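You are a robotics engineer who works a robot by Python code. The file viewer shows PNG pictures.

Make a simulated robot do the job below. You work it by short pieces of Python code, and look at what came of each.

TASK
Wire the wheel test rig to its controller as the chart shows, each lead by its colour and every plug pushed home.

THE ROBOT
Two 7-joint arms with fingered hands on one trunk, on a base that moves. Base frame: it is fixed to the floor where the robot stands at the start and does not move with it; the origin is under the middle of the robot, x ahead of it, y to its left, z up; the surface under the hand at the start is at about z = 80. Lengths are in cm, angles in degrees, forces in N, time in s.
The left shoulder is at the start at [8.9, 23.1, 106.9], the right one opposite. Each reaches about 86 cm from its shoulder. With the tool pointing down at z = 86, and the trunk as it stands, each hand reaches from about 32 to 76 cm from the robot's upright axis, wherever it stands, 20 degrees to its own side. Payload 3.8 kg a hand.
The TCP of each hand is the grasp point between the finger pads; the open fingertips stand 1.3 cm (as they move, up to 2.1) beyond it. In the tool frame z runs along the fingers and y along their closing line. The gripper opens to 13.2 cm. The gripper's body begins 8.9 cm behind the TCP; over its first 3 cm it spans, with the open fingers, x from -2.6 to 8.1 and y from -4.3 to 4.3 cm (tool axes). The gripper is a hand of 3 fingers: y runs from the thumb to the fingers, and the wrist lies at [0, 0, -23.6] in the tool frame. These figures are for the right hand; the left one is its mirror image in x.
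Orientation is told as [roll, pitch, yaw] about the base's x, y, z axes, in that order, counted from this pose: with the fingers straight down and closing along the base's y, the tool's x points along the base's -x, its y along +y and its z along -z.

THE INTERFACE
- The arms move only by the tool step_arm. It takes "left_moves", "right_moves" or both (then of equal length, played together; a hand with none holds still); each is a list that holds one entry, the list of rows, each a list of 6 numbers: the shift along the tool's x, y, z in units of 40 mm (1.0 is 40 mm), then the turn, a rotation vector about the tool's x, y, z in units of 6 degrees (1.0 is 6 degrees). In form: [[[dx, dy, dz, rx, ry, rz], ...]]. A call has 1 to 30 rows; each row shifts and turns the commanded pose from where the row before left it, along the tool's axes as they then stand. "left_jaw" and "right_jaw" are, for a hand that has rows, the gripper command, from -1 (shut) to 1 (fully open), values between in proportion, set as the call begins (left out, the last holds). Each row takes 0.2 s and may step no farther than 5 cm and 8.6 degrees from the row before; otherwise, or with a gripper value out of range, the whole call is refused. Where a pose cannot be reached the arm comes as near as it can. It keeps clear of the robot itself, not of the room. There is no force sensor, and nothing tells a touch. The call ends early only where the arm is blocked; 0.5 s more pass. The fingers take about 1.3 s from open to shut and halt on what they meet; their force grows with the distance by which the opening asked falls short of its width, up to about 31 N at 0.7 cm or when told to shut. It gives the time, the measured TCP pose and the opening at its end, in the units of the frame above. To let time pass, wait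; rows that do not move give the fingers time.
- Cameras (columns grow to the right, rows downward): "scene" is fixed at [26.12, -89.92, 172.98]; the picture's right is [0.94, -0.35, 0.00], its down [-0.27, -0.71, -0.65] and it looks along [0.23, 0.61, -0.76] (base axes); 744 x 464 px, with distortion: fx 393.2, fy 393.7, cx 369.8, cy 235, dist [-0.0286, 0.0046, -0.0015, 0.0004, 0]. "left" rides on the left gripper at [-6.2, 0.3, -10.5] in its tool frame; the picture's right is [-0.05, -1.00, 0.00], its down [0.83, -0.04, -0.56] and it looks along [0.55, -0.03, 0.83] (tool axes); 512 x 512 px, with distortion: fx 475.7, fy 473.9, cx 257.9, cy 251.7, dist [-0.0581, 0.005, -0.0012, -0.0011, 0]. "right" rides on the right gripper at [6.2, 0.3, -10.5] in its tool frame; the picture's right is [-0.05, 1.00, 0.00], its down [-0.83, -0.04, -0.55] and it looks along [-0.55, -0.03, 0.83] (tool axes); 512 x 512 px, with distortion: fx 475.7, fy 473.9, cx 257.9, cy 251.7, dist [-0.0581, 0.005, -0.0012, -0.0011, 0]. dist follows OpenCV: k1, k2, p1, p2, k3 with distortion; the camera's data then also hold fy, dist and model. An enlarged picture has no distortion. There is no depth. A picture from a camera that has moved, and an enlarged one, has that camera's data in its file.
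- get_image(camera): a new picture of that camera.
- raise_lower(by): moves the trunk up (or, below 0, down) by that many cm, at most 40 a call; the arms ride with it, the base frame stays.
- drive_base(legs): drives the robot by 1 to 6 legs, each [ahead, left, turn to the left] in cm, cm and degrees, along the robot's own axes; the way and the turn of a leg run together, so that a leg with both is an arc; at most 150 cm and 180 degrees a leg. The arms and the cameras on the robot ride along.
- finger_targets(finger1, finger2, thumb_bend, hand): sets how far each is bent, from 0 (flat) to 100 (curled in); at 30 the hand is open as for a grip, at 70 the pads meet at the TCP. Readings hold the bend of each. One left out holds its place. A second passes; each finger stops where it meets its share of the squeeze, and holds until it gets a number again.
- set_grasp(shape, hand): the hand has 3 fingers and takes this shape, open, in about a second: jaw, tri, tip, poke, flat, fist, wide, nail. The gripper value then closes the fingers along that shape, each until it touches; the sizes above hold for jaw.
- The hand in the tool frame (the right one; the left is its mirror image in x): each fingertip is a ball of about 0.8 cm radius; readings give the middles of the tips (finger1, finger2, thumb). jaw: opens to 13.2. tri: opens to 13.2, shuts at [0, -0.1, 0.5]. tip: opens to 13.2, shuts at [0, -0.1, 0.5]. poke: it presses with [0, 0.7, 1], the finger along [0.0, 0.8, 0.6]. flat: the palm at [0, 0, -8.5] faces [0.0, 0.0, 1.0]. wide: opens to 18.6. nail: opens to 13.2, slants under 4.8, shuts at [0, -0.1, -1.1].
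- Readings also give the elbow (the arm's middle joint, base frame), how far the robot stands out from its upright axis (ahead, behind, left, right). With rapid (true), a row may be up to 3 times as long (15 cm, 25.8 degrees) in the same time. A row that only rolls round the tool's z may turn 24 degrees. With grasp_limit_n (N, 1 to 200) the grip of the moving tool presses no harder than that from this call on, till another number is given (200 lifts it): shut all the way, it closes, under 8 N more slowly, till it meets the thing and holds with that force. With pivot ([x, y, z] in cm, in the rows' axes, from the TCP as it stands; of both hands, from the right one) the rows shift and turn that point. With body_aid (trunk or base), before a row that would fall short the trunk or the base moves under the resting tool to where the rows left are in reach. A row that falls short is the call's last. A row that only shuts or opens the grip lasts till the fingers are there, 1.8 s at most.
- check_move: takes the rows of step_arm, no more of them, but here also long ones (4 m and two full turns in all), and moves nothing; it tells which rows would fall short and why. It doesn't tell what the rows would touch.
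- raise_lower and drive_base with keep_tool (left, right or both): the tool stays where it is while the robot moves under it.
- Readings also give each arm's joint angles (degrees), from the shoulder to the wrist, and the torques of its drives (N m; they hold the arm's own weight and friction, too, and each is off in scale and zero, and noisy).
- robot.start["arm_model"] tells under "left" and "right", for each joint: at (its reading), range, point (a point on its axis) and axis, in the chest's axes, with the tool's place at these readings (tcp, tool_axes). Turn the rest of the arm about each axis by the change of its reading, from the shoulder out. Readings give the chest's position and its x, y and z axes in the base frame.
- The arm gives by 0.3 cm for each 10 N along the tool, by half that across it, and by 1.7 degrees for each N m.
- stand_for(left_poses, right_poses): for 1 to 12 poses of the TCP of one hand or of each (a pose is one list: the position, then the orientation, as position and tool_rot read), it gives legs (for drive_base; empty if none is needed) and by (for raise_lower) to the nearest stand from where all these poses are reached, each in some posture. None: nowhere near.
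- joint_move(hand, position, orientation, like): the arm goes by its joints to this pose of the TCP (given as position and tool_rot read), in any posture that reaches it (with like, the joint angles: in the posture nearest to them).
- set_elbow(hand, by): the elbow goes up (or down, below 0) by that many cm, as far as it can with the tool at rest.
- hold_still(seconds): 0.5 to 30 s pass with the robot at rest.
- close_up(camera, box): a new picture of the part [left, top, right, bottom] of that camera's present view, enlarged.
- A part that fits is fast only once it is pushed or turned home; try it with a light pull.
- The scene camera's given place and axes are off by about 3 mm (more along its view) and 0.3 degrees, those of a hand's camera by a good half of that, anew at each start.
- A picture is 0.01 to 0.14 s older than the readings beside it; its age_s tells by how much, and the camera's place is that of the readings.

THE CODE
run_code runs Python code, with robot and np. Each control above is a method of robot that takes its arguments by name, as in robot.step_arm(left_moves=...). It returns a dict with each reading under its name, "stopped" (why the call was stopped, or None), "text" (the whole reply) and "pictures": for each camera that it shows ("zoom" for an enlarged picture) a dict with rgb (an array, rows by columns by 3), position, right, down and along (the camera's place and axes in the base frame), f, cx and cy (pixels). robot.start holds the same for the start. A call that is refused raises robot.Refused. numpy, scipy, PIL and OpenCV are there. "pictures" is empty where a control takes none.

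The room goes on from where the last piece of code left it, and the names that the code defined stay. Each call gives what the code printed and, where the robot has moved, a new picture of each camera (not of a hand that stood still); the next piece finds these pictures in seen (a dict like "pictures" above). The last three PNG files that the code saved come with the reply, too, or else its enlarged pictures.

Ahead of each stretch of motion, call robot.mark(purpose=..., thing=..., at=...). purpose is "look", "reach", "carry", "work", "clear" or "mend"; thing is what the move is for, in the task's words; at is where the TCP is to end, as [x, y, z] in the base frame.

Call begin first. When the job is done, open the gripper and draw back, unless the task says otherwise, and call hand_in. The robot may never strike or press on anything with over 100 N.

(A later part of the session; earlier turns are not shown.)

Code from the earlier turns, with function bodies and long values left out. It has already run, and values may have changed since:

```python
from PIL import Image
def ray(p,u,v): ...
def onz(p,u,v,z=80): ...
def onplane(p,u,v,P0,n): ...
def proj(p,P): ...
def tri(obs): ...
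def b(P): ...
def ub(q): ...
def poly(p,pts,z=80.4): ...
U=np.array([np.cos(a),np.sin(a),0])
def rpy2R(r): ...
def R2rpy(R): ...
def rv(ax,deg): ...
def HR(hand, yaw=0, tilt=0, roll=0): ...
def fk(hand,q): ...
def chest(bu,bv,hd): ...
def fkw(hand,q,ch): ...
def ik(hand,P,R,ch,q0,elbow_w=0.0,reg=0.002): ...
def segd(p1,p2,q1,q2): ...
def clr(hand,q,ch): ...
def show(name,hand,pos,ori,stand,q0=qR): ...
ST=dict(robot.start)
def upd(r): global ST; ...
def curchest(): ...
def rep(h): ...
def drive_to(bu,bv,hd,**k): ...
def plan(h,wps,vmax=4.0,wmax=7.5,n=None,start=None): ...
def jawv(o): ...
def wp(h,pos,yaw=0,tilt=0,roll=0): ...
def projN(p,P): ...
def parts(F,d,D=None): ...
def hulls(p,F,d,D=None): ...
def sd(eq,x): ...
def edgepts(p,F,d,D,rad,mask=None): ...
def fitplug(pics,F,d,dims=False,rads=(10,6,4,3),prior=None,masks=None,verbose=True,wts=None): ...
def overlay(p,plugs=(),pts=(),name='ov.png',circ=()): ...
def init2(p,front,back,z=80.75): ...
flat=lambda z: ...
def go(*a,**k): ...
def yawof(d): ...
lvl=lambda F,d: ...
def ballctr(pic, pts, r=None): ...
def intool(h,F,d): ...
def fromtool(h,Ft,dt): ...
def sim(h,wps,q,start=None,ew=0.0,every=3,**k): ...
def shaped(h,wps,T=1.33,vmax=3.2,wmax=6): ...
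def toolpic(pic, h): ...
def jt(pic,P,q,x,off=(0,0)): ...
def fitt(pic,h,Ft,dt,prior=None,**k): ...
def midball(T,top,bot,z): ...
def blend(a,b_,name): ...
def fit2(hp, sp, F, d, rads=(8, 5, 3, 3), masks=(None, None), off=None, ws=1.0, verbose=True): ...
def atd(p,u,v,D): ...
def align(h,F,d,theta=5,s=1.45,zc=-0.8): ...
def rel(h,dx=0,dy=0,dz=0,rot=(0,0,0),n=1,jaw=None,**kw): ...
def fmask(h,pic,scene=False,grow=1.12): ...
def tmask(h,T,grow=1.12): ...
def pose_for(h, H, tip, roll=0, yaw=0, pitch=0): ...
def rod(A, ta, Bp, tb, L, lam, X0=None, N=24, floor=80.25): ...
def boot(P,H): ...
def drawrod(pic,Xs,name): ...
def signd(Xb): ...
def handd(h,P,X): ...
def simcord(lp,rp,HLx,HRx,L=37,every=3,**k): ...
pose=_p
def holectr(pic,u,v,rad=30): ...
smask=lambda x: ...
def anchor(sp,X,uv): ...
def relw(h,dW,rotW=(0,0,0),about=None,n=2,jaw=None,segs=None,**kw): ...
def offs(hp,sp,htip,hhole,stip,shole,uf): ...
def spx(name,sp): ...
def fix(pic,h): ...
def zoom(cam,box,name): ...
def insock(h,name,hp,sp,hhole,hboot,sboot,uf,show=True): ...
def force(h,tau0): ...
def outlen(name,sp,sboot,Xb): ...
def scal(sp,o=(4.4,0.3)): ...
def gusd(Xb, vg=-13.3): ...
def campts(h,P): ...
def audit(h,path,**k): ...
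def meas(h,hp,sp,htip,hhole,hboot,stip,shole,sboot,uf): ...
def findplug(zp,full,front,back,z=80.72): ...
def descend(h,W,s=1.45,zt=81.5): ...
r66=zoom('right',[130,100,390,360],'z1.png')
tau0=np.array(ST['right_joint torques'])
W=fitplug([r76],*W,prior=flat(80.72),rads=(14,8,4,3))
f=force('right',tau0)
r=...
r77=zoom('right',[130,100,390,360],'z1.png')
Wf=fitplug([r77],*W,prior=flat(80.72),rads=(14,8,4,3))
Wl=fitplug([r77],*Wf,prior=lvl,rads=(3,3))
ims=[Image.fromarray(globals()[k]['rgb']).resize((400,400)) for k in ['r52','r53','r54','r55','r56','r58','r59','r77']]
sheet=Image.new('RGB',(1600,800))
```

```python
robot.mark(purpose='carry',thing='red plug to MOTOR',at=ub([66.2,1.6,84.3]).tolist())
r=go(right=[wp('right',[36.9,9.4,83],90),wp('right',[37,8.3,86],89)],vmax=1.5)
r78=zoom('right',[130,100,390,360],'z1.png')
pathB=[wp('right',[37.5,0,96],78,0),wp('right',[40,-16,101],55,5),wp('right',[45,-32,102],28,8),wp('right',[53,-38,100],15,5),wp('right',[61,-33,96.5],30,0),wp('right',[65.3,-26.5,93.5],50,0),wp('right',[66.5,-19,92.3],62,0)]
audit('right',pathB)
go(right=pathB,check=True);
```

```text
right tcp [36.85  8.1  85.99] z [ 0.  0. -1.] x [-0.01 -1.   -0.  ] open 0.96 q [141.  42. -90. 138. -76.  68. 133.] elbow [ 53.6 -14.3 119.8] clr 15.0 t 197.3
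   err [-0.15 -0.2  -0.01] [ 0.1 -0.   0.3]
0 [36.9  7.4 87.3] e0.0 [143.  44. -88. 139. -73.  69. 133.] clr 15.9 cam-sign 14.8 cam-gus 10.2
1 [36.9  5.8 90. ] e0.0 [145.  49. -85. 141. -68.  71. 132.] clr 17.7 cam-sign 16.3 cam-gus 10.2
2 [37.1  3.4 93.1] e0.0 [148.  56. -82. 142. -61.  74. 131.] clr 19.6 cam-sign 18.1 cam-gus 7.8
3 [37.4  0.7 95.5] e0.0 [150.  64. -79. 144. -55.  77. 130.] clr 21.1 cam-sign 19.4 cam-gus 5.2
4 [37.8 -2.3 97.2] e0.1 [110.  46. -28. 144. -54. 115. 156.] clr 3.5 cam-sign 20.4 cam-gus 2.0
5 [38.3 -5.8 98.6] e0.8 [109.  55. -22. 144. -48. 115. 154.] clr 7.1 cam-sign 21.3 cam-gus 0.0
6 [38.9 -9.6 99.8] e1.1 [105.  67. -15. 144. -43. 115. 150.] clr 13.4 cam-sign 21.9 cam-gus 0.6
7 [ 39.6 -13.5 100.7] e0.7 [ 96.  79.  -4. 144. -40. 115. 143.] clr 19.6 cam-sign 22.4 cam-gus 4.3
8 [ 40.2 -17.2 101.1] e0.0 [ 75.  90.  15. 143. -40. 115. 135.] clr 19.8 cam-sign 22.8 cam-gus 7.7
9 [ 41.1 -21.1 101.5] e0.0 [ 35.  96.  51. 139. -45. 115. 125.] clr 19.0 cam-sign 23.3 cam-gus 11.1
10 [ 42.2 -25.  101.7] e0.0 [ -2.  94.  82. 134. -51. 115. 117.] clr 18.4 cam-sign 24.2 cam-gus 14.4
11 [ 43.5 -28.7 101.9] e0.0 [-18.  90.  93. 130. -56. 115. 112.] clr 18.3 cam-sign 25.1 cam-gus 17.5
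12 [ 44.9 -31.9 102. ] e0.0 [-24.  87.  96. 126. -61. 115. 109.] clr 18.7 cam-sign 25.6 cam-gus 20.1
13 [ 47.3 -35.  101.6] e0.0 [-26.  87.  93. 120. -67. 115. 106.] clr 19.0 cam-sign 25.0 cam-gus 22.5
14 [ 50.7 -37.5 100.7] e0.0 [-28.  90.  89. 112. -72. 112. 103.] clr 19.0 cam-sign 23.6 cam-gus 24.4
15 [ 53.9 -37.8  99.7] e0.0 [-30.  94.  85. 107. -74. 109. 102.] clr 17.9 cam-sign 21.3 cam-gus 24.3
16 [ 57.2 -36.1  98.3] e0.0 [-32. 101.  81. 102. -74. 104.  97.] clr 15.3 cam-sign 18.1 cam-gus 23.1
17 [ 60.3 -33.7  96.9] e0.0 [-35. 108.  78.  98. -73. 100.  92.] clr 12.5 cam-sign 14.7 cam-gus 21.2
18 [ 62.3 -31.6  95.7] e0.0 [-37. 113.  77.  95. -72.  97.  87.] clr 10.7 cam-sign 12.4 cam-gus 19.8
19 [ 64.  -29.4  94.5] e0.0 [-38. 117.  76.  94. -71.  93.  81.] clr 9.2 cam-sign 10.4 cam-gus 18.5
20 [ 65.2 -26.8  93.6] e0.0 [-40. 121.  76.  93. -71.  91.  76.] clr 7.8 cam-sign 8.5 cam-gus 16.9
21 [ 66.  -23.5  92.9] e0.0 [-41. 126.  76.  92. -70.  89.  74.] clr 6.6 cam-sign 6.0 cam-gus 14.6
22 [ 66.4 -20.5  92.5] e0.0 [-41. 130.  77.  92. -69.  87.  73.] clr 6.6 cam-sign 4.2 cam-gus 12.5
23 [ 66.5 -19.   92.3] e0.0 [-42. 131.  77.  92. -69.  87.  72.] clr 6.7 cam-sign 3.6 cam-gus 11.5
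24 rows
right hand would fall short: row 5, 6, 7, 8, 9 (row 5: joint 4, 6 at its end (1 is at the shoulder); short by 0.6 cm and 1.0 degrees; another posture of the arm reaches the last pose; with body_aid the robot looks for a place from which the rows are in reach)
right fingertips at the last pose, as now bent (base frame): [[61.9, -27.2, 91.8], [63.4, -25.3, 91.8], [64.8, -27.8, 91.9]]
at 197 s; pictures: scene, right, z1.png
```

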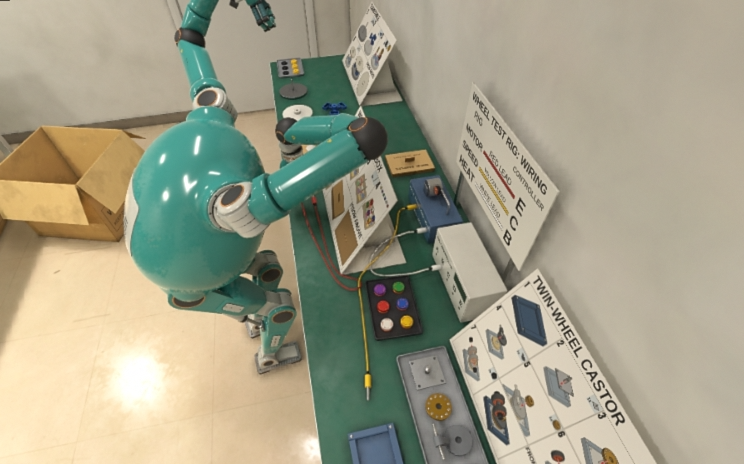

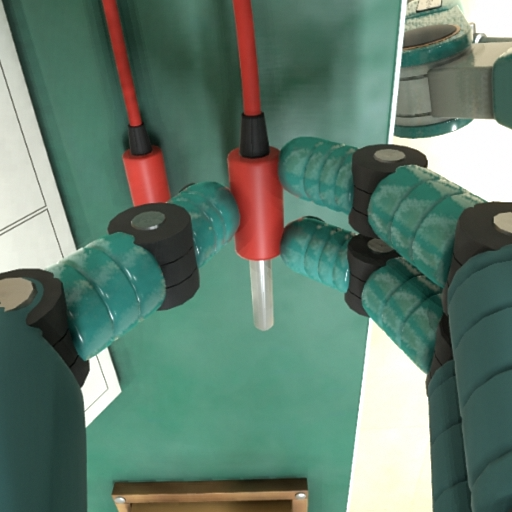

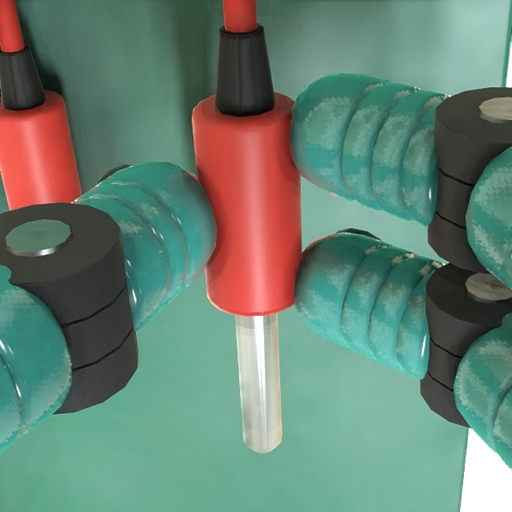

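```python
ch=curchest();q=np.array(ST['right_joint angles']);print(b(fkw('right',q,ch)[2][1]))
pathB=[wp('right',[39.5,4.5,91],86,0),wp('right',[45.5,-3,97],76,0),wp('right',[48.5,-15,99],60,0),wp('right',[50.5,-28,99],38,0),wp('right',[55,-36,98],22,0),wp('right',[61,-33.5,96],32,0),wp('right',[65.3,-26.5,93.5],50,0),wp('right',[66.5,-19,92.3],62,0)]
audit('right',pathB)
PL=go(right=pathB,check=True)
print([round(signd(np.array([b(P[0]+P[1]@np.array(t)) for t in([-4.3,0,0.5],[0,-6,-4],[0,-2,0.5],[1.2,6,-4])]))[0],1) for P in PL['right'][1]])
```

```text
[ 24.08 -16.34 106.44]
0 [37.3  7.4 87.1] e0.0 [142.  45. -89. 139. -74.  69. 131.] clr 15.6 cam-sign 14.2 cam-gus 10.2
1 [38.4  5.9 89.3] e0.0 [143.  50. -87. 139. -69.  71. 128.] clr 16.7 cam-sign 14.5 cam-gus 10.4
2 [40.1  3.7 91.8] e0.0 [144.  58. -85. 139. -65.  75. 124.] clr 17.8 cam-sign 14.5 cam-gus 8.2
3 [42.4  1.4 94.2] e0.0 [145.  65. -84. 138. -61.  79. 119.] clr 17.4 cam-sign 14.2 cam-gus 5.8
4 [44.6 -1.2 96.2] e0.0 [146.  72. -83. 136. -58.  83. 115.] clr 15.3 cam-sign 13.6 cam-gus 3.3
5 [45.9 -4.2 97.3] e0.0 [146.  79. -83. 136. -57.  86. 112.] clr 13.9 cam-sign 13.5 cam-gus 0.3
6 [46.9 -7.7 98.2] e0.0 [146.  87. -84. 136. -56.  90. 110.] clr 12.9 cam-sign 13.5 cam-gus 0.0
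7 [ 47.8 -11.5  98.8] e0.0 [146.  94. -84. 136. -56.  93. 108.] clr 12.0 cam-sign 13.6 cam-gus 2.0
8 [ 48.6 -15.3  99. ] e0.0 [145. 102. -85. 135. -57.  97. 106.] clr 11.2 cam-sign 13.6 cam-gus 5.5
9 [ 49.1 -19.1  99. ] e0.0 [144. 108. -85. 134. -59. 100. 104.] clr 10.7 cam-sign 13.9 cam-gus 8.8
10 [ 49.7 -22.9  99. ] e0.0 [144. 114. -86. 131. -61. 103. 103.] clr 10.3 cam-sign 15.0 cam-gus 12.1
11 [ 50.3 -26.7  99. ] e0.0 [143. 119. -86. 128. -64. 105. 101.] clr 11.0 cam-sign 16.7 cam-gus 15.2
12 [ 51.2 -30.6  98.9] e0.0 [141. 123. -87. 123. -67. 107.  99.] clr 12.7 cam-sign 18.1 cam-gus 18.6
13 [ 53.3 -34.7  98.5] e0.0 [140. 124. -89. 116. -71. 107.  96.] clr 15.0 cam-sign 19.1 cam-gus 22.1
14 [ 55.5 -35.9  97.8] e0.0 [138. 122. -91. 111. -73. 105.  97.] clr 15.3 cam-sign 18.4 cam-gus 22.8
15 [ 59.2 -34.5  96.7] e0.0 [136. 115. -93. 107. -73. 101.  91.] clr 13.3 cam-sign 15.7 cam-gus 22.0
16 [ 62.  -32.6  95.5] e0.0 [135. 110. -95. 103. -74.  97.  86.] clr 11.6 cam-sign 13.5 cam-gus 20.8
17 [ 63.9 -29.9  94.5] e0.0 [134. 105. -95. 102. -73.  94.  82.] clr 9.6 cam-sign 11.0 cam-gus 19.0
18 [ 65.2 -26.8  93.6] e0.0 [133. 100. -95. 102. -73.  92.  79.] clr 7.8 cam-sign 8.5 cam-gus 16.9
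19 [ 66.1 -23.3  92.9] e0.0 [132.  96. -95. 102. -73.  90.  77.] clr 6.6 cam-sign 5.9 cam-gus 14.5
20 [ 66.4 -20.4  92.5] e0.0 [132.  92. -95. 102. -72.  89.  77.] clr 6.6 cam-sign 4.1 cam-gus 12.4
21 [ 66.5 -19.   92.3] e0.0 [132.  90. -95. 102. -72.  88.  77.] clr 6.7 cam-sign 3.6 cam-gus 11.5
22 rows
every row is in reach
right fingertips at the last pose, as now bent (base frame): [[61.9, -27.3, 91.8], [63.3, -25.4, 91.8], [64.8, -27.8, 91.9]]
[np.float64(6.6), np.float64(6.8), np.float64(6.6), np.float64(5.9), np.float64(5.1), np.float64(4.5), np.float64(4.2), np.float64(3.9), np.float64(3.6), np.float64(3.1), np.float64(2.3), np.float64(3.1), np.float64(7.1), np.float64(11.2), np.float64(10.6), np.float64(8.7), np.float64(7.4), np.float64(6.0), np.float64(5.1), np.float64(5.3), np.float64(5.7), np.float64(5.7)]
at 197 s; pictures: scene
```

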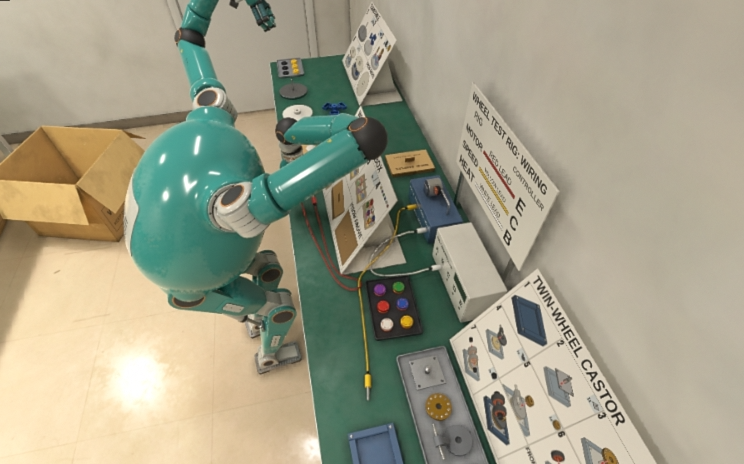

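```python
pathB=[wp('right',[39.5,4.5,91],86,0),wp('right',[45,-3,97],76,0),wp('right',[47.7,-15,99],60,0),wp('right',[49.7,-28.5,99],38,0),wp('right',[54,-36,98],22,0),wp('right',[58.5,-35.5,97],26,0)]
rows,tr=plan('right',pathB,start=pose('right'),vmax=3.2)
t=robot.check_move(right_moves=[rows])['text'];print(t)
if 'every row' in t:
    r=go(right=pathB,vmax=3.2)
r79=zoom('right',[130,100,390,360],'z1.png')
s79=zoom('scene',[280,180,460,350],'z2.png')
```

```text
every row is in reach
right fingertips at the last pose, as now bent (base frame): [[52.1, -41.5, 96.6], [54.4, -40.8, 96.6], [54.1, -43.7, 96.7]]
right tcp [ 58.55 -35.36  97.02] z [-0.01 -0.   -1.  ] x [-0.9  -0.44  0.01] open 0.94 q [134. 117. -90. 106. -73. 101.  93.] elbow [ 31.9 -46.9 113.9] clr 14.2 t 201.8
   err [0.05 0.14 0.02] [-0.04  0.31 -0.1 ]
at 202 s; pictures: scene, right, z1.png, z2.png
```

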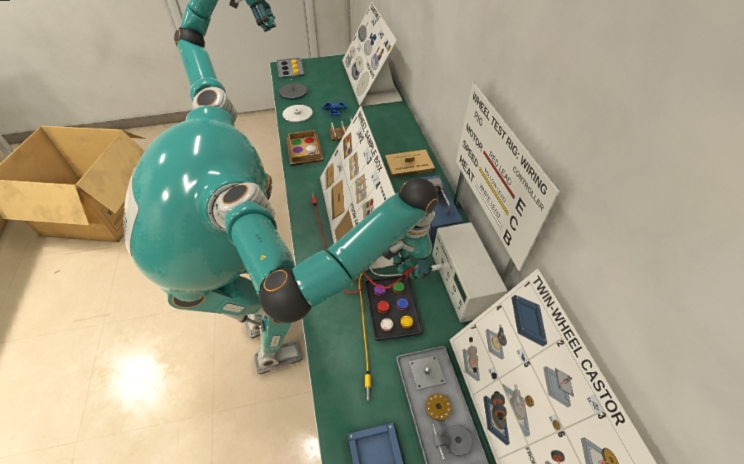

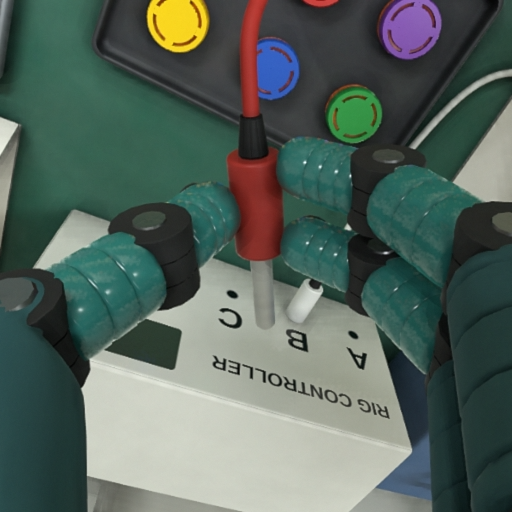

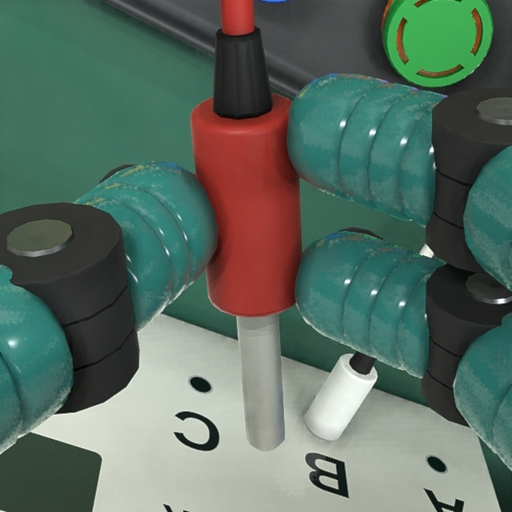

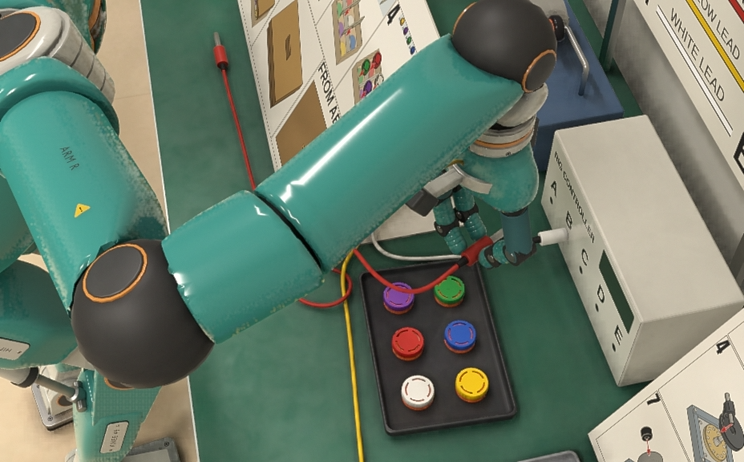

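```python
Hr=(np.array([-1.3,0.0,0.55]),np.array([-1.,0,0]))
Pm=pose_for('right',Hr,np.array([71.6,1.6,83.85])+[-0.9,0,0],pitch=-2.5); print(b(Pm[0]))
pathC=[wp('right',[62.5,-32,95.5],37,0),wp('right',[65.5,-26.5,93.5],52,0),wp('right',[66.5,-19,92],62,0),wp('right',[66.5,-7,91],64,0),wp('right',[66.4,-0.3,89],50,-2),wp('right',[66.4,1.5,86.5],18,-3),Pm]
audit('right',pathC)
PL=go(right=pathC,check=True)
s80=zoom('scene',[335,250,415,310],'z1.png')
```

```text
[66.51  1.6  84.58]
0 [ 59.6 -34.6  96.7] e0.0 [133. 115. -91. 105. -73. 100.  91.] clr 13.4 cam-sign 15.6 cam-gus 22.1
1 [ 61.6 -32.9  95.9] e0.0 [132. 111. -92. 104. -73.  98.  87.] clr 11.9 cam-sign 13.8 cam-gus 21.0
2 [ 63.6 -30.5  94.9] e0.0 [131. 106. -93. 102. -73.  95.  82.] clr 10.1 cam-sign 11.6 cam-gus 19.5
3 [ 65.1 -27.8  93.9] e0.0 [130. 102. -93. 101. -73.  92.  78.] clr 8.4 cam-sign 9.4 cam-gus 17.8
4 [ 65.9 -24.5  93. ] e0.0 [130.  97. -93. 102. -73.  90.  76.] clr 7.0 cam-sign 6.9 cam-gus 15.5
5 [ 66.4 -20.5  92.2] e0.0 [129.  92. -93. 103. -73.  89.  77.] clr 6.6 cam-sign 4.3 cam-gus 12.5
6 [ 66.6 -16.6  91.8] e0.0 [129.  87. -92. 103. -73.  87.  79.] clr 6.8 cam-sign 2.1 cam-gus 9.6
7 [ 66.6 -12.6  91.5] e0.0 [130.  82. -92. 103. -73.  86.  84.] clr 6.8 cam-sign 2.0 cam-gus 7.0
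8 [66.5 -8.6 91.2] e0.0 [130.  76. -92. 102. -72.  86.  88.] clr 6.7 cam-sign 2.1 cam-gus 5.2
9 [66.5 -4.6 90.5] e0.0 [131.  70. -92.  99. -72.  85.  96.] clr 6.8 cam-sign 2.1 cam-gus 5.0
10 [66.4 -0.9 89.3] e0.0 [131.  63. -93.  96. -72.  84. 106.] clr 6.9 cam-sign 2.2 cam-gus 7.6
11 [66.4  0.2 88.5] e0.0 [131.  61. -94.  94. -72.  83. 114.] clr 7.1 cam-sign 2.0 cam-gus 8.3
12 [66.4  0.8 88. ] e0.0 [131.  60. -95.  94. -71.  82. 121.] clr 7.2 cam-sign 1.9 cam-gus 9.0
13 [66.4  1.2 87.4] e0.0 [131.  59. -95.  93. -71.  82. 128.] clr 6.9 cam-sign 1.8 cam-gus 9.8
14 [66.4  1.4 86.9] e0.0 [130.  58. -96.  93. -71.  81. 135.] clr 6.6 cam-sign 1.9 cam-gus 10.6
15 [66.4  1.5 86.3] e0.0 [130.  58. -97.  93. -70.  80. 143.] clr 6.3 cam-sign 2.2 cam-gus 11.1
16 [66.5  1.6 85.5] e0.0 [130.  58. -98.  93. -71.  78. 150.] clr 5.8 cam-sign 2.6 cam-gus 10.1
17 [66.5  1.6 84.9] e0.0 [130.  58. -99.  93. -71.  77. 155.] clr 5.4 cam-sign 3.0 cam-gus 9.4
18 [66.5  1.6 84.6] e0.0 [130.  58. -99.  93. -71.  76. 158.] clr 5.2 cam-sign 3.2 cam-gus 9.0
19 rows
every row is in reach
right fingertips at the last pose, as now bent (base frame): [[65.2, -5.4, 84.1], [67.5, -5.6, 84.0], [66.0, -8.1, 84.2]]
at 202 s; pictures: scene, z1.png
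```

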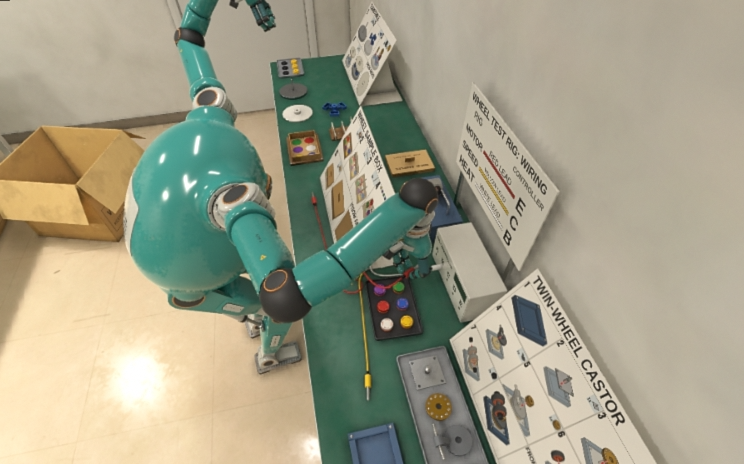

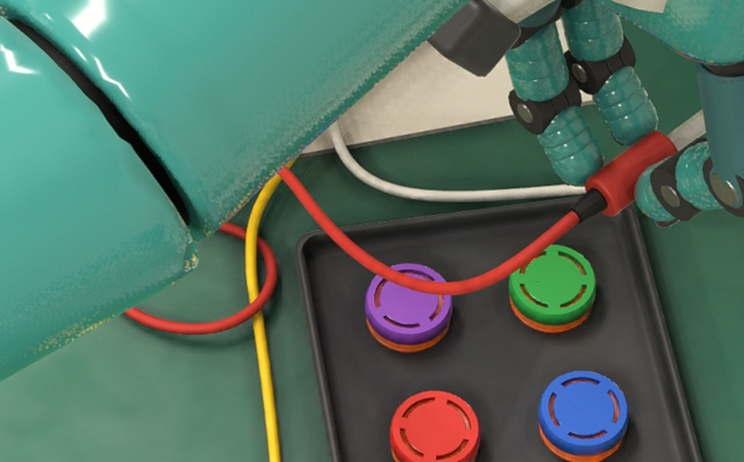

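```python
r=go(right=pathC[:5],vmax=3.0)
r81=zoom('right',[130,100,390,360],'z1.png')
s81=zoom('scene',[290,180,450,310],'z2.png')
audit('right',pathC[5:])
```

```text
right tcp [66.21 -0.44 89.12] z [-0.02 -0.03 -1.  ] x [-0.65 -0.76  0.03] open 1.03 q [134.  62. -97.  95. -70.  82. 108.] elbow [ 53.1 -25.7 117.2] clr 6.7 t 205.4
   err [-0.19 -0.14  0.12] [ 0.01 -0.14 -0.3 ]
0 [66.2 -0.2 89. ] e0.0 [134.  61. -98.  95. -70.  82. 111.] clr 6.8 cam-sign 1.8 cam-gus 7.9
1 [66.3  0.3 88.6] e0.0 [134.  61. -98.  94. -69.  81. 116.] clr 6.9 cam-sign 1.7 cam-gus 8.3
2 [66.3  0.8 88. ] e0.0 [134.  59. -99.  94. -69.  80. 122.] clr 7.1 cam-sign 1.6 cam-gus 9.1
3 [66.3  1.2 87.4] e0.0 [ 133.   59. -100.   93.  -69.   79.  129.] clr 7.2 cam-sign 1.7 cam-gus 9.9
4 [66.4  1.4 86.8] e0.0 [ 133.   58. -100.   92.  -68.   78.  136.] clr 6.9 cam-sign 1.9 cam-gus 10.8
5 [66.4  1.5 86.2] e0.0 [ 133.   58. -101.   92.  -68.   77.  142.] clr 6.5 cam-sign 2.2 cam-gus 10.9
6 [66.5  1.6 85.4] e0.0 [ 133.   58. -102.   93.  -68.   76.  149.] clr 6.0 cam-sign 2.6 cam-gus 10.0
7 [66.5  1.6 84.9] e0.0 [ 133.   57. -103.   93.  -68.   74.  154.] clr 5.7 cam-sign 3.0 cam-gus 9.4
8 [66.5  1.6 84.6] e0.0 [ 133.   57. -103.   93.  -69.   74.  157.] clr 5.5 cam-sign 3.2 cam-gus 9.0
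at 206 s; pictures: scene, right, z1.png, z2.png
```

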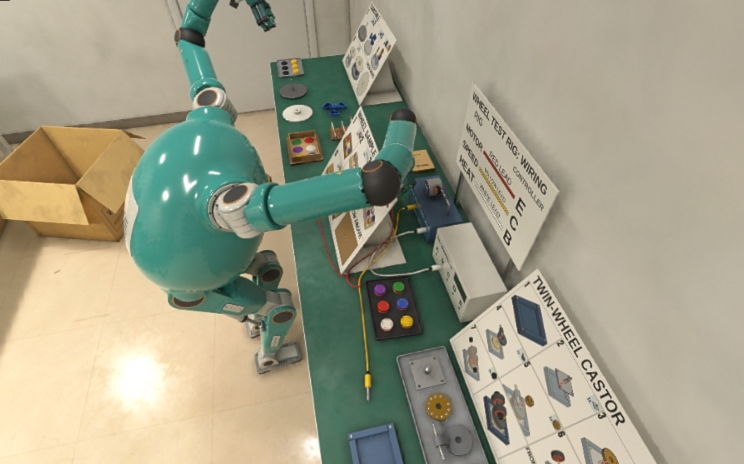

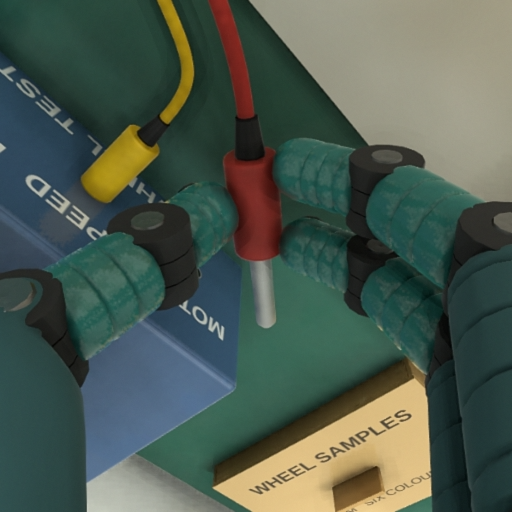

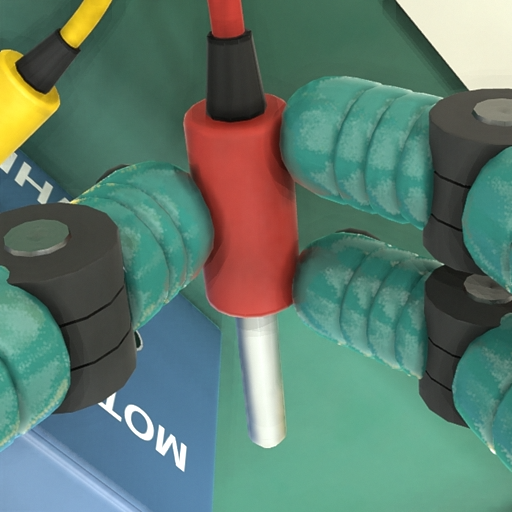

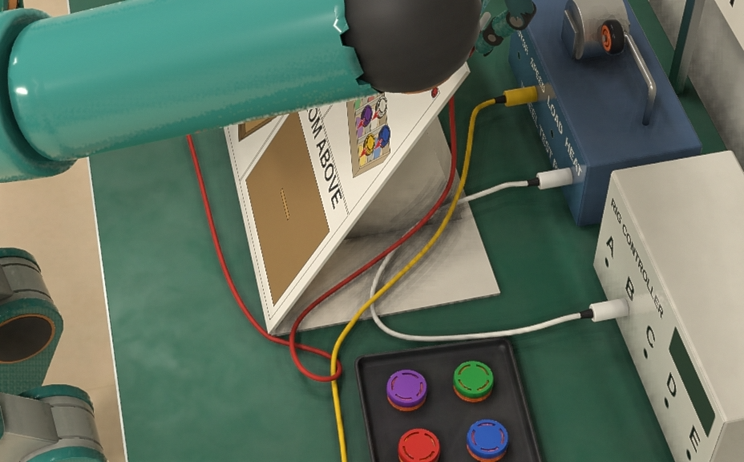

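```python
Hr=(np.array([-1.3,0.05,0.55]),np.array([-1.,0.03,0]))
Pm=pose_for('right',Hr,np.array([71.6,1.6,83.85])+[-0.9,0,0],pitch=-2.0)
r=go(right=[wp('right',[66.4,1.5,86.5],16,-3),Pm],vmax=2.5)
tau0=np.array(ST['right_joint torques'])
r82=zoom('right',[130,120,390,380],'z1.png')
s82=zoom('scene',[394,184,426,204],'z2.png')
```

```text
right tcp [66.77  1.54 84.45] z [-0.02 -0.01 -1.  ] x [-1.    0.02  0.02] open 1.03 q [ 132.   57. -103.   93.  -70.   73.  159.] elbow [ 54.  -23.7 116.4] clr 5.4 t 207.8
   err [ 0.28 -0.01 -0.06] [-0.44 -0.11  0.31]
at 208 s; pictures: scene, right, z1.png, z2.png
```

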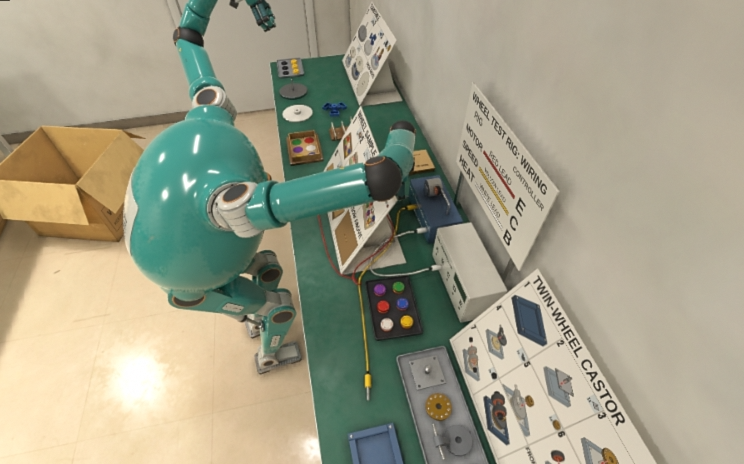

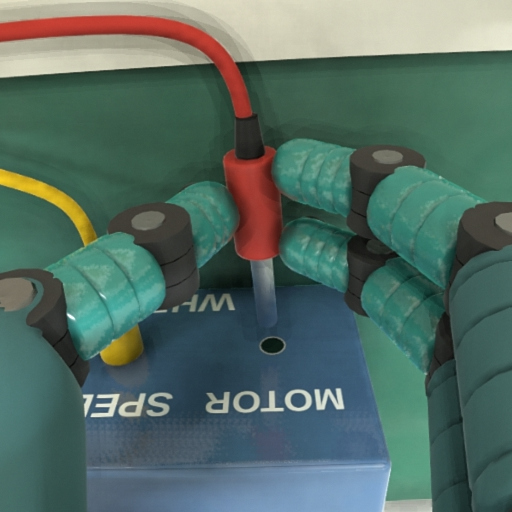

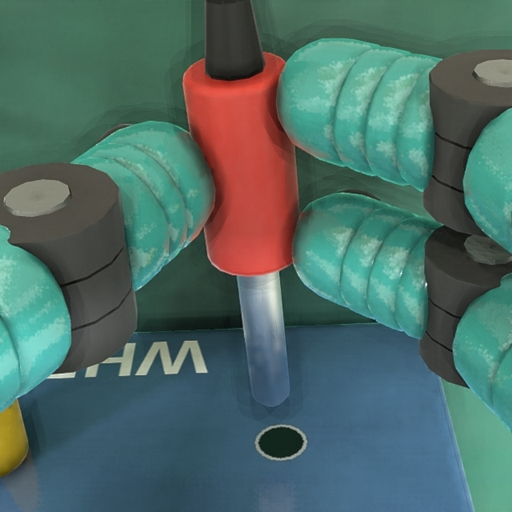

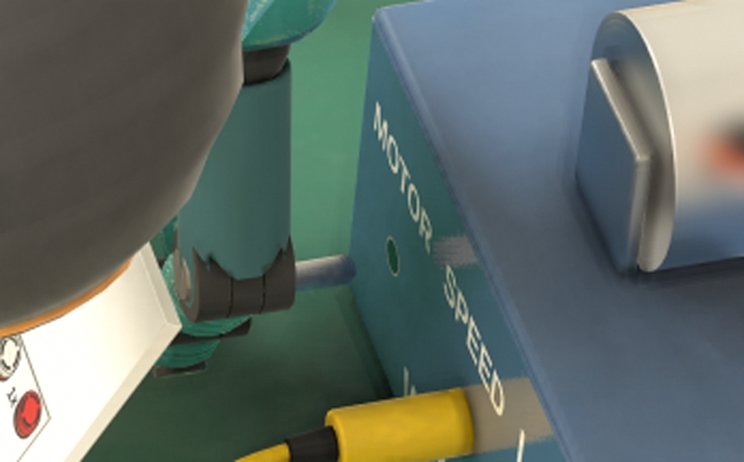

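```python
print(tau0)
r83=zoom('right',[205,270,325,390],'z1.png')
X,Tt,q=offs(r82,s82,(270,394),(281,442),(351,268),(392,256),71.6)
p,R=pose('right');print('tip in tool',R.T@(Tt-p))
Image.fromarray(s82['rgb'][190:350,240:480]).resize((960,640),Image.LANCZOS).save('z2.png')
```

```text
[17.27  3.44  6.98 -1.12  0.07  0.16 -0.06]
scene off mrad [4.66 0.6 ]
hole [71.6   1.73 83.93] hole-tip [0.97 0.12 0.05] [0.03, 0.03]
tip in tool [-3.87  0.14  0.48]
at 208 s; pictures: z1.png, z2.png
```

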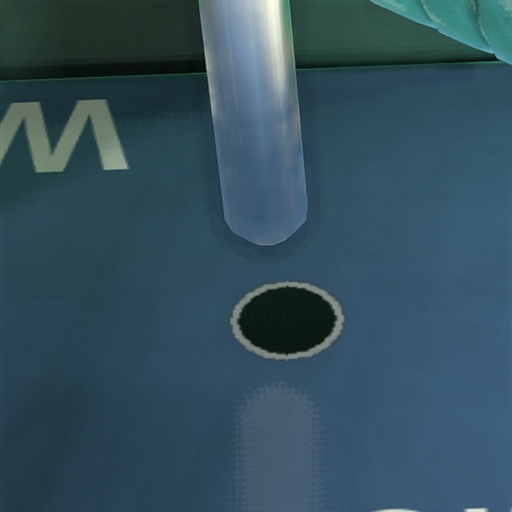

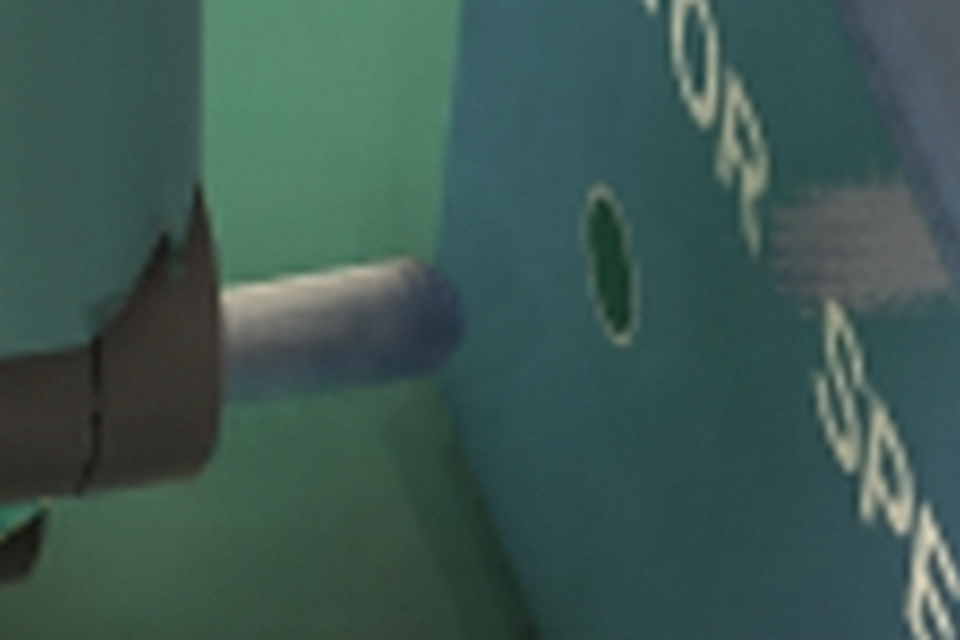

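```python
robot.mark(purpose='work',thing='red plug into MOTOR',at=ub([69.4,1.7,84.3]).tolist())
r=relw('right',[1.8,0.12,0.03],segs=[[0.45,0.12,0.04]],n=5)
print(force('right',tau0))
r84=zoom('right',[130,100,390,360],'z1.png')
s84=zoom('scene',[394,184,426,204],'z2.png')
```

```text
right tcp [68.55  1.67 84.47] z [-0.03 -0.01 -1.  ] x [-1.    0.02  0.03] open 1.03 q [ 131.   56. -103.   89.  -70.   74.  156.] elbow [ 54.5 -23.  115.6] clr 5.9 t 209.3
   moved [1.78 0.12 0.02] [[1.25, 1.13, 0.46], [-1.21, 1.16, 0.46], [0.06, -1.42, 0.45]] [17.52, 2.99, 6.83, -1.28, 0.02, 0.11, -0.02]
[ 0.3  0.3 -0.2]
at 209 s; pictures: scene, right, z1.png, z2.png
```

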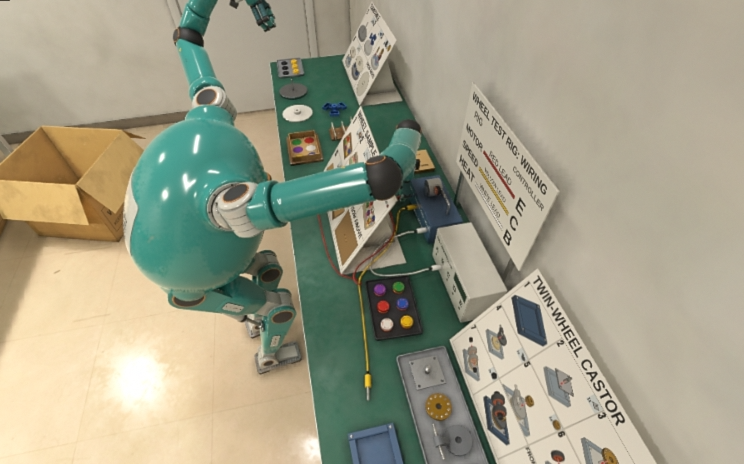

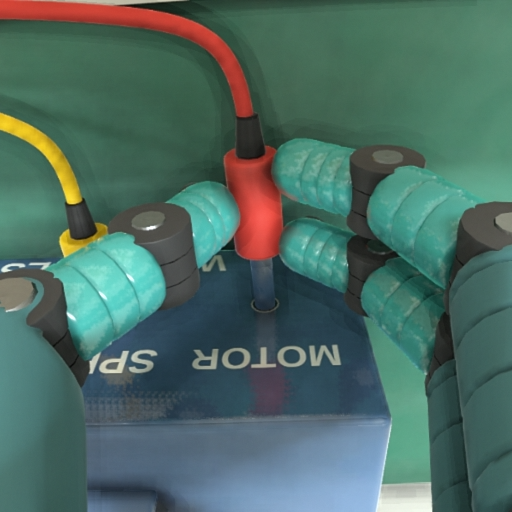

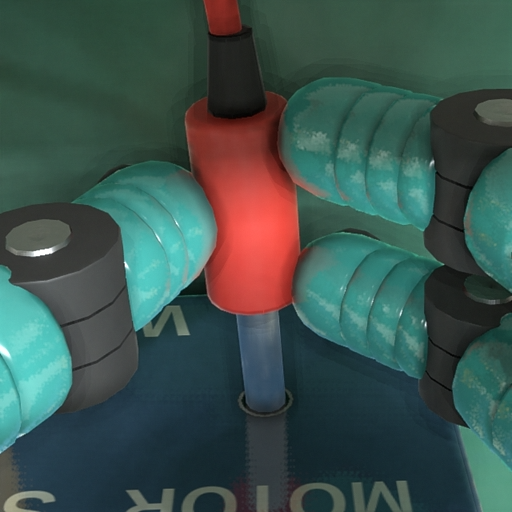

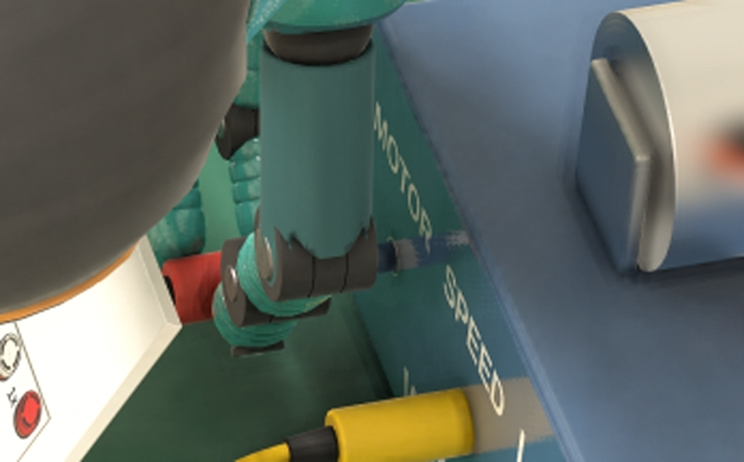

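```python
X=onplane(r84,265,402,U*71.6,U);q=anchor(s84,X,(392,256));Be,e=tri([(r84,235,112),(q,171,291)])
d=X-Be;L_=np.linalg.norm(d);d/=L_;print(b(X),e,'out %.2f'%(L_-2.84),'yaw %.1f pitch %.1f'%(yawof(d),np.degrees(np.arcsin(d[2]))),intool('right',Be+2.84*d,d))
overlay(r84,[(Be+2.84*d,d)],name='z1.png',circ=[(X,0.4)]);overlay(q,[(Be+2.84*d,d)],name='z2.png',circ=[(X,0.4)])
```

```text
scene off mrad [4.37 0.91]
[71.6   1.64 84.07] [0.06, 0.06] out 2.03 yaw 1.0 pitch -2.3 (array([-1.03, -0.04,  0.29]), array([-1.  ,  0.04,  0.01]))
at 209 s; pictures: z1.png, z2.png
```

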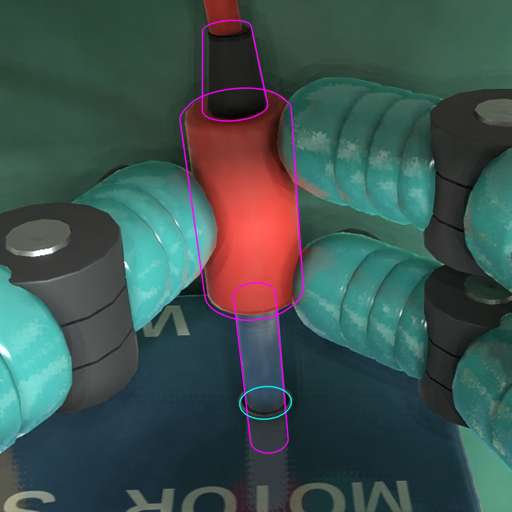

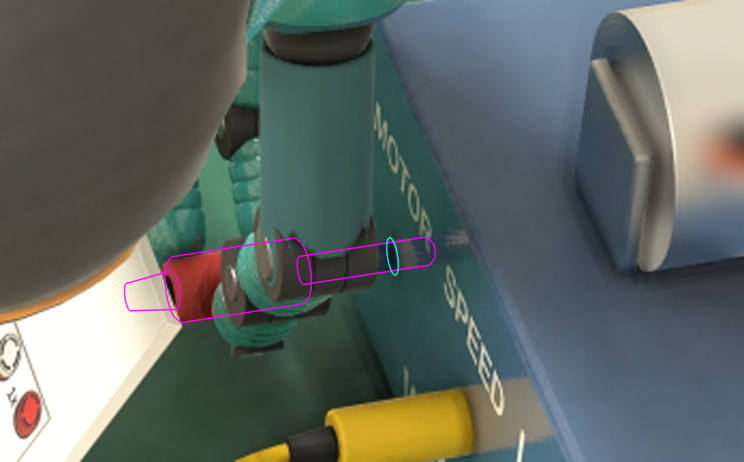

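```python
r=relw('right',[1.3,0,0],rotW=(0,-2,-0.7),about=X,n=5,jaw=-1,grasp_limit_n=14)
print(force('right',tau0))
r85=zoom('right',[130,100,390,360],'z1.png')
s85=zoom('scene',[394,184,426,204],'z2.png')
```

```text
right tcp [69.49  1.75 84.33] z [ 0.01 -0.   -1.  ] x [-1.    0.03 -0.01] open 0.94 q [ 131.   55. -103.   88.  -71.   73.  156.] elbow [ 54.4 -23.  115.8] clr 5.9 t 210.7
   moved [ 0.94  0.09 -0.14] [[1.22, 1.06, 0.41], [-1.21, 1.16, 0.46], [0.07, -1.13, 0.46]] [18.76, 4.48, 6.77, -3.24, -1.19, -0.6, 0.0]
[ 6.4  0.5 -0. ]
at 211 s; pictures: scene, right, z1.png, z2.png
```

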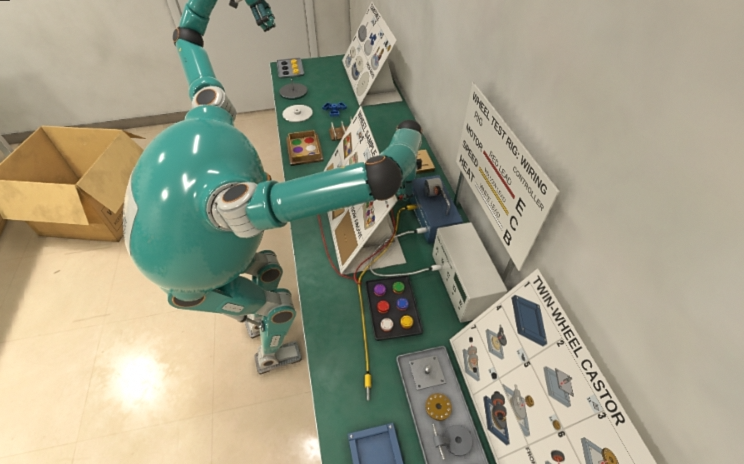

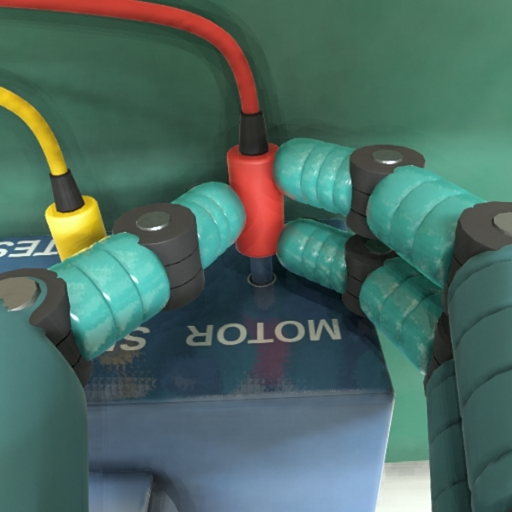

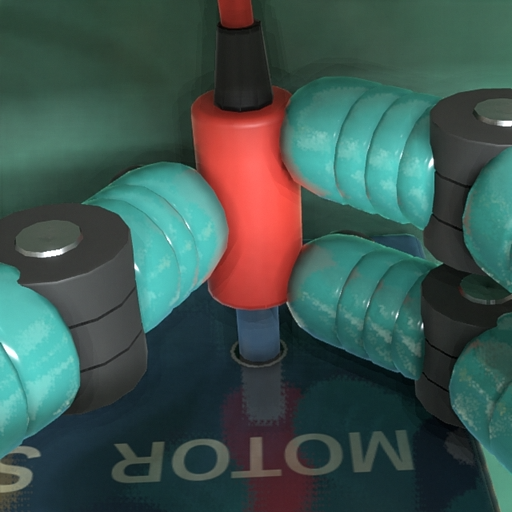

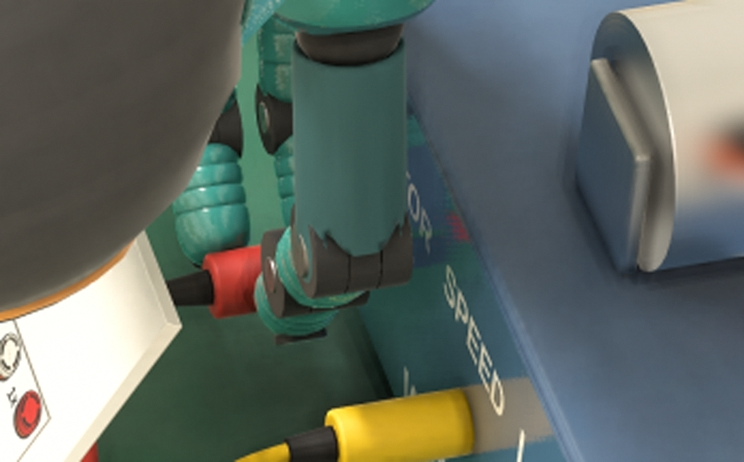

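```python
r=relw('right',[-0.3,0,0],n=2,jaw=jawv(2.1))
r=relw('right',[-1.2,-0.03,-0.2],n=2)
tau0=np.array(ST['right_joint torques'])
r86=zoom('right',[130,100,390,360],'z1.png')
s86=zoom('scene',[394,184,426,204],'z2.png')
Image.blend(Image.fromarray(r86['rgb']),Image.fromarray(r66['rgb']),0.5).save('z3.png')
```

```text
right tcp [69.52  1.75 84.34] z [ 0.02  0.   -1.  ] x [-1.    0.03 -0.02] open 1.69 q [ 131.   56. -103.   89.  -72.   73.  157.] elbow [ 54.4 -23.3 115.8] clr 5.8 t 211.6
   moved [ 0.03 -0.01  0.01] [[1.29, 1.66, 0.51], [-1.22, 1.67, 0.53], [0.11, -1.7, 0.43]] [17.32, 3.33, 6.64, -1.42, 0.0, 0.13, -0.04]
right tcp [68.41  1.81 84.07] z [ 0.01 -0.   -1.  ] x [-1.    0.03 -0.01] open 2.12 q [ 131.   56. -103.   92.  -72.   72.  159.] elbow [ 54.3 -23.3 116.2] clr 5.4 t 212.3
   moved [-1.11  0.06 -0.27] [[1.23, 1.79, 0.51], [-1.24, 1.77, 0.49], [0.01, -1.93, 0.41]] [17.72, 3.73, 6.61, -1.59, -0.01, 0.15, -0.03]
at 212 s; pictures: scene, right, z1.png, z2.png, z3.png
```

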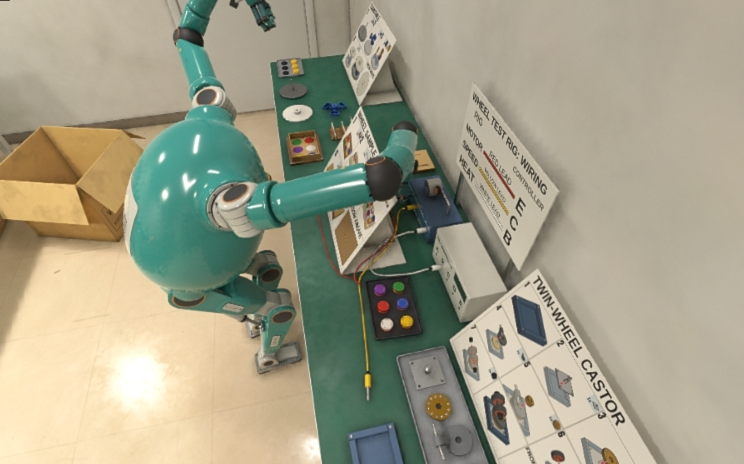

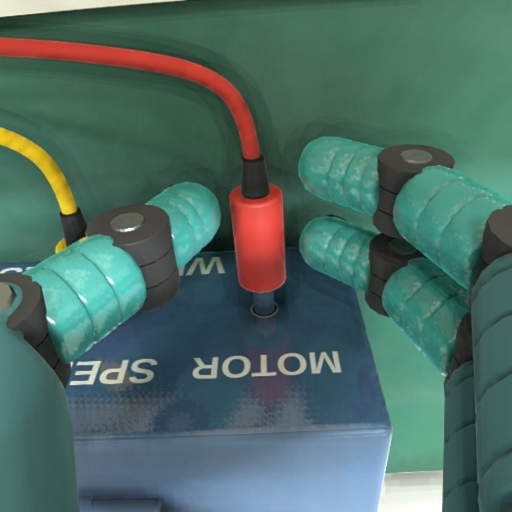

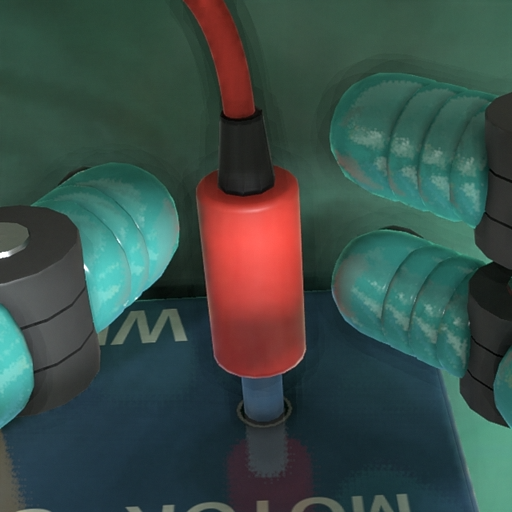

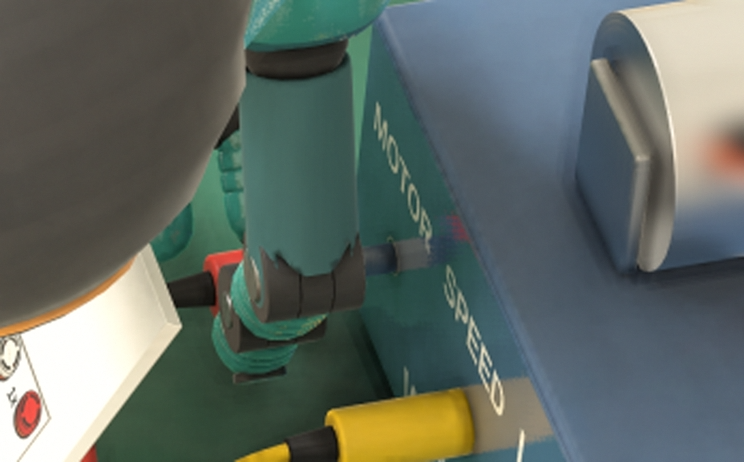

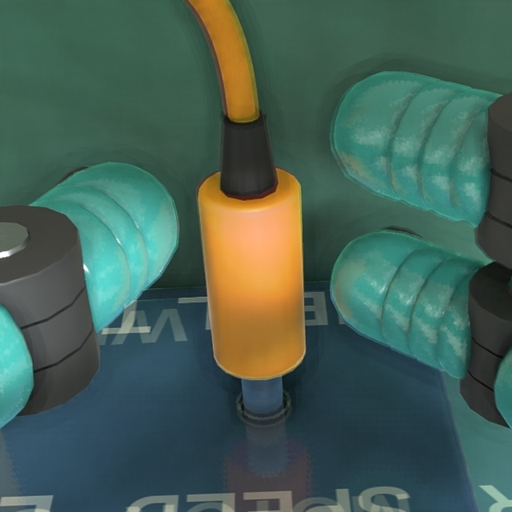

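```python
r=relw('right',[0.05,-0.05,-0.15],n=4,jaw=-1,grasp_limit_n=25)
print(force('right',tau0))
r87=zoom('right',[130,100,390,360],'z3.png')
r=relw('right',[1.35,-0.06,-0.02],n=4)
print(force('right',tau0))
r88=zoom('right',[130,100,390,360],'z1.png'); s88=zoom('scene',[394,184,426,204],'z2.png')
```

```text
right tcp [68.3   1.62 84.05] z [ 0.01 -0.   -1.  ] x [-1.    0.03 -0.01] open 1.03 q [ 131.   56. -103.   92.  -72.   72.  159.] elbow [ 54.3 -23.6 115.8] clr 5.3 t 214.0
   moved [-0.11 -0.18 -0.02] [[1.2, 0.78, 0.41], [-1.19, 1.2, 0.53], [-0.04, -1.27, 0.28]] [17.07, 4.17, 6.61, -1.66, -0.36, 0.07, -0.04]
[ 1.4 -0.2 -1.1]
right tcp [69.26  1.56 84.05] z [ 0. -0. -1.] x [-1.    0.03 -0.  ] open 1.04 q [ 130.   55. -103.   88.  -71.   73.  157.] elbow [ 54.5 -23.  115.4] clr 5.5 t 215.1
   moved [ 0.96 -0.06  0.  ] [[1.25, 0.79, 0.44], [-1.24, 1.32, 0.53], [0.0, -1.19, 0.13]] [18.17, 5.54, 5.98, -5.48, -2.47, -0.86, -0.04]
[11.6 -0.4 -2.6]
at 215 s; pictures: scene, right, z3.png, z1.png, z2.png
```

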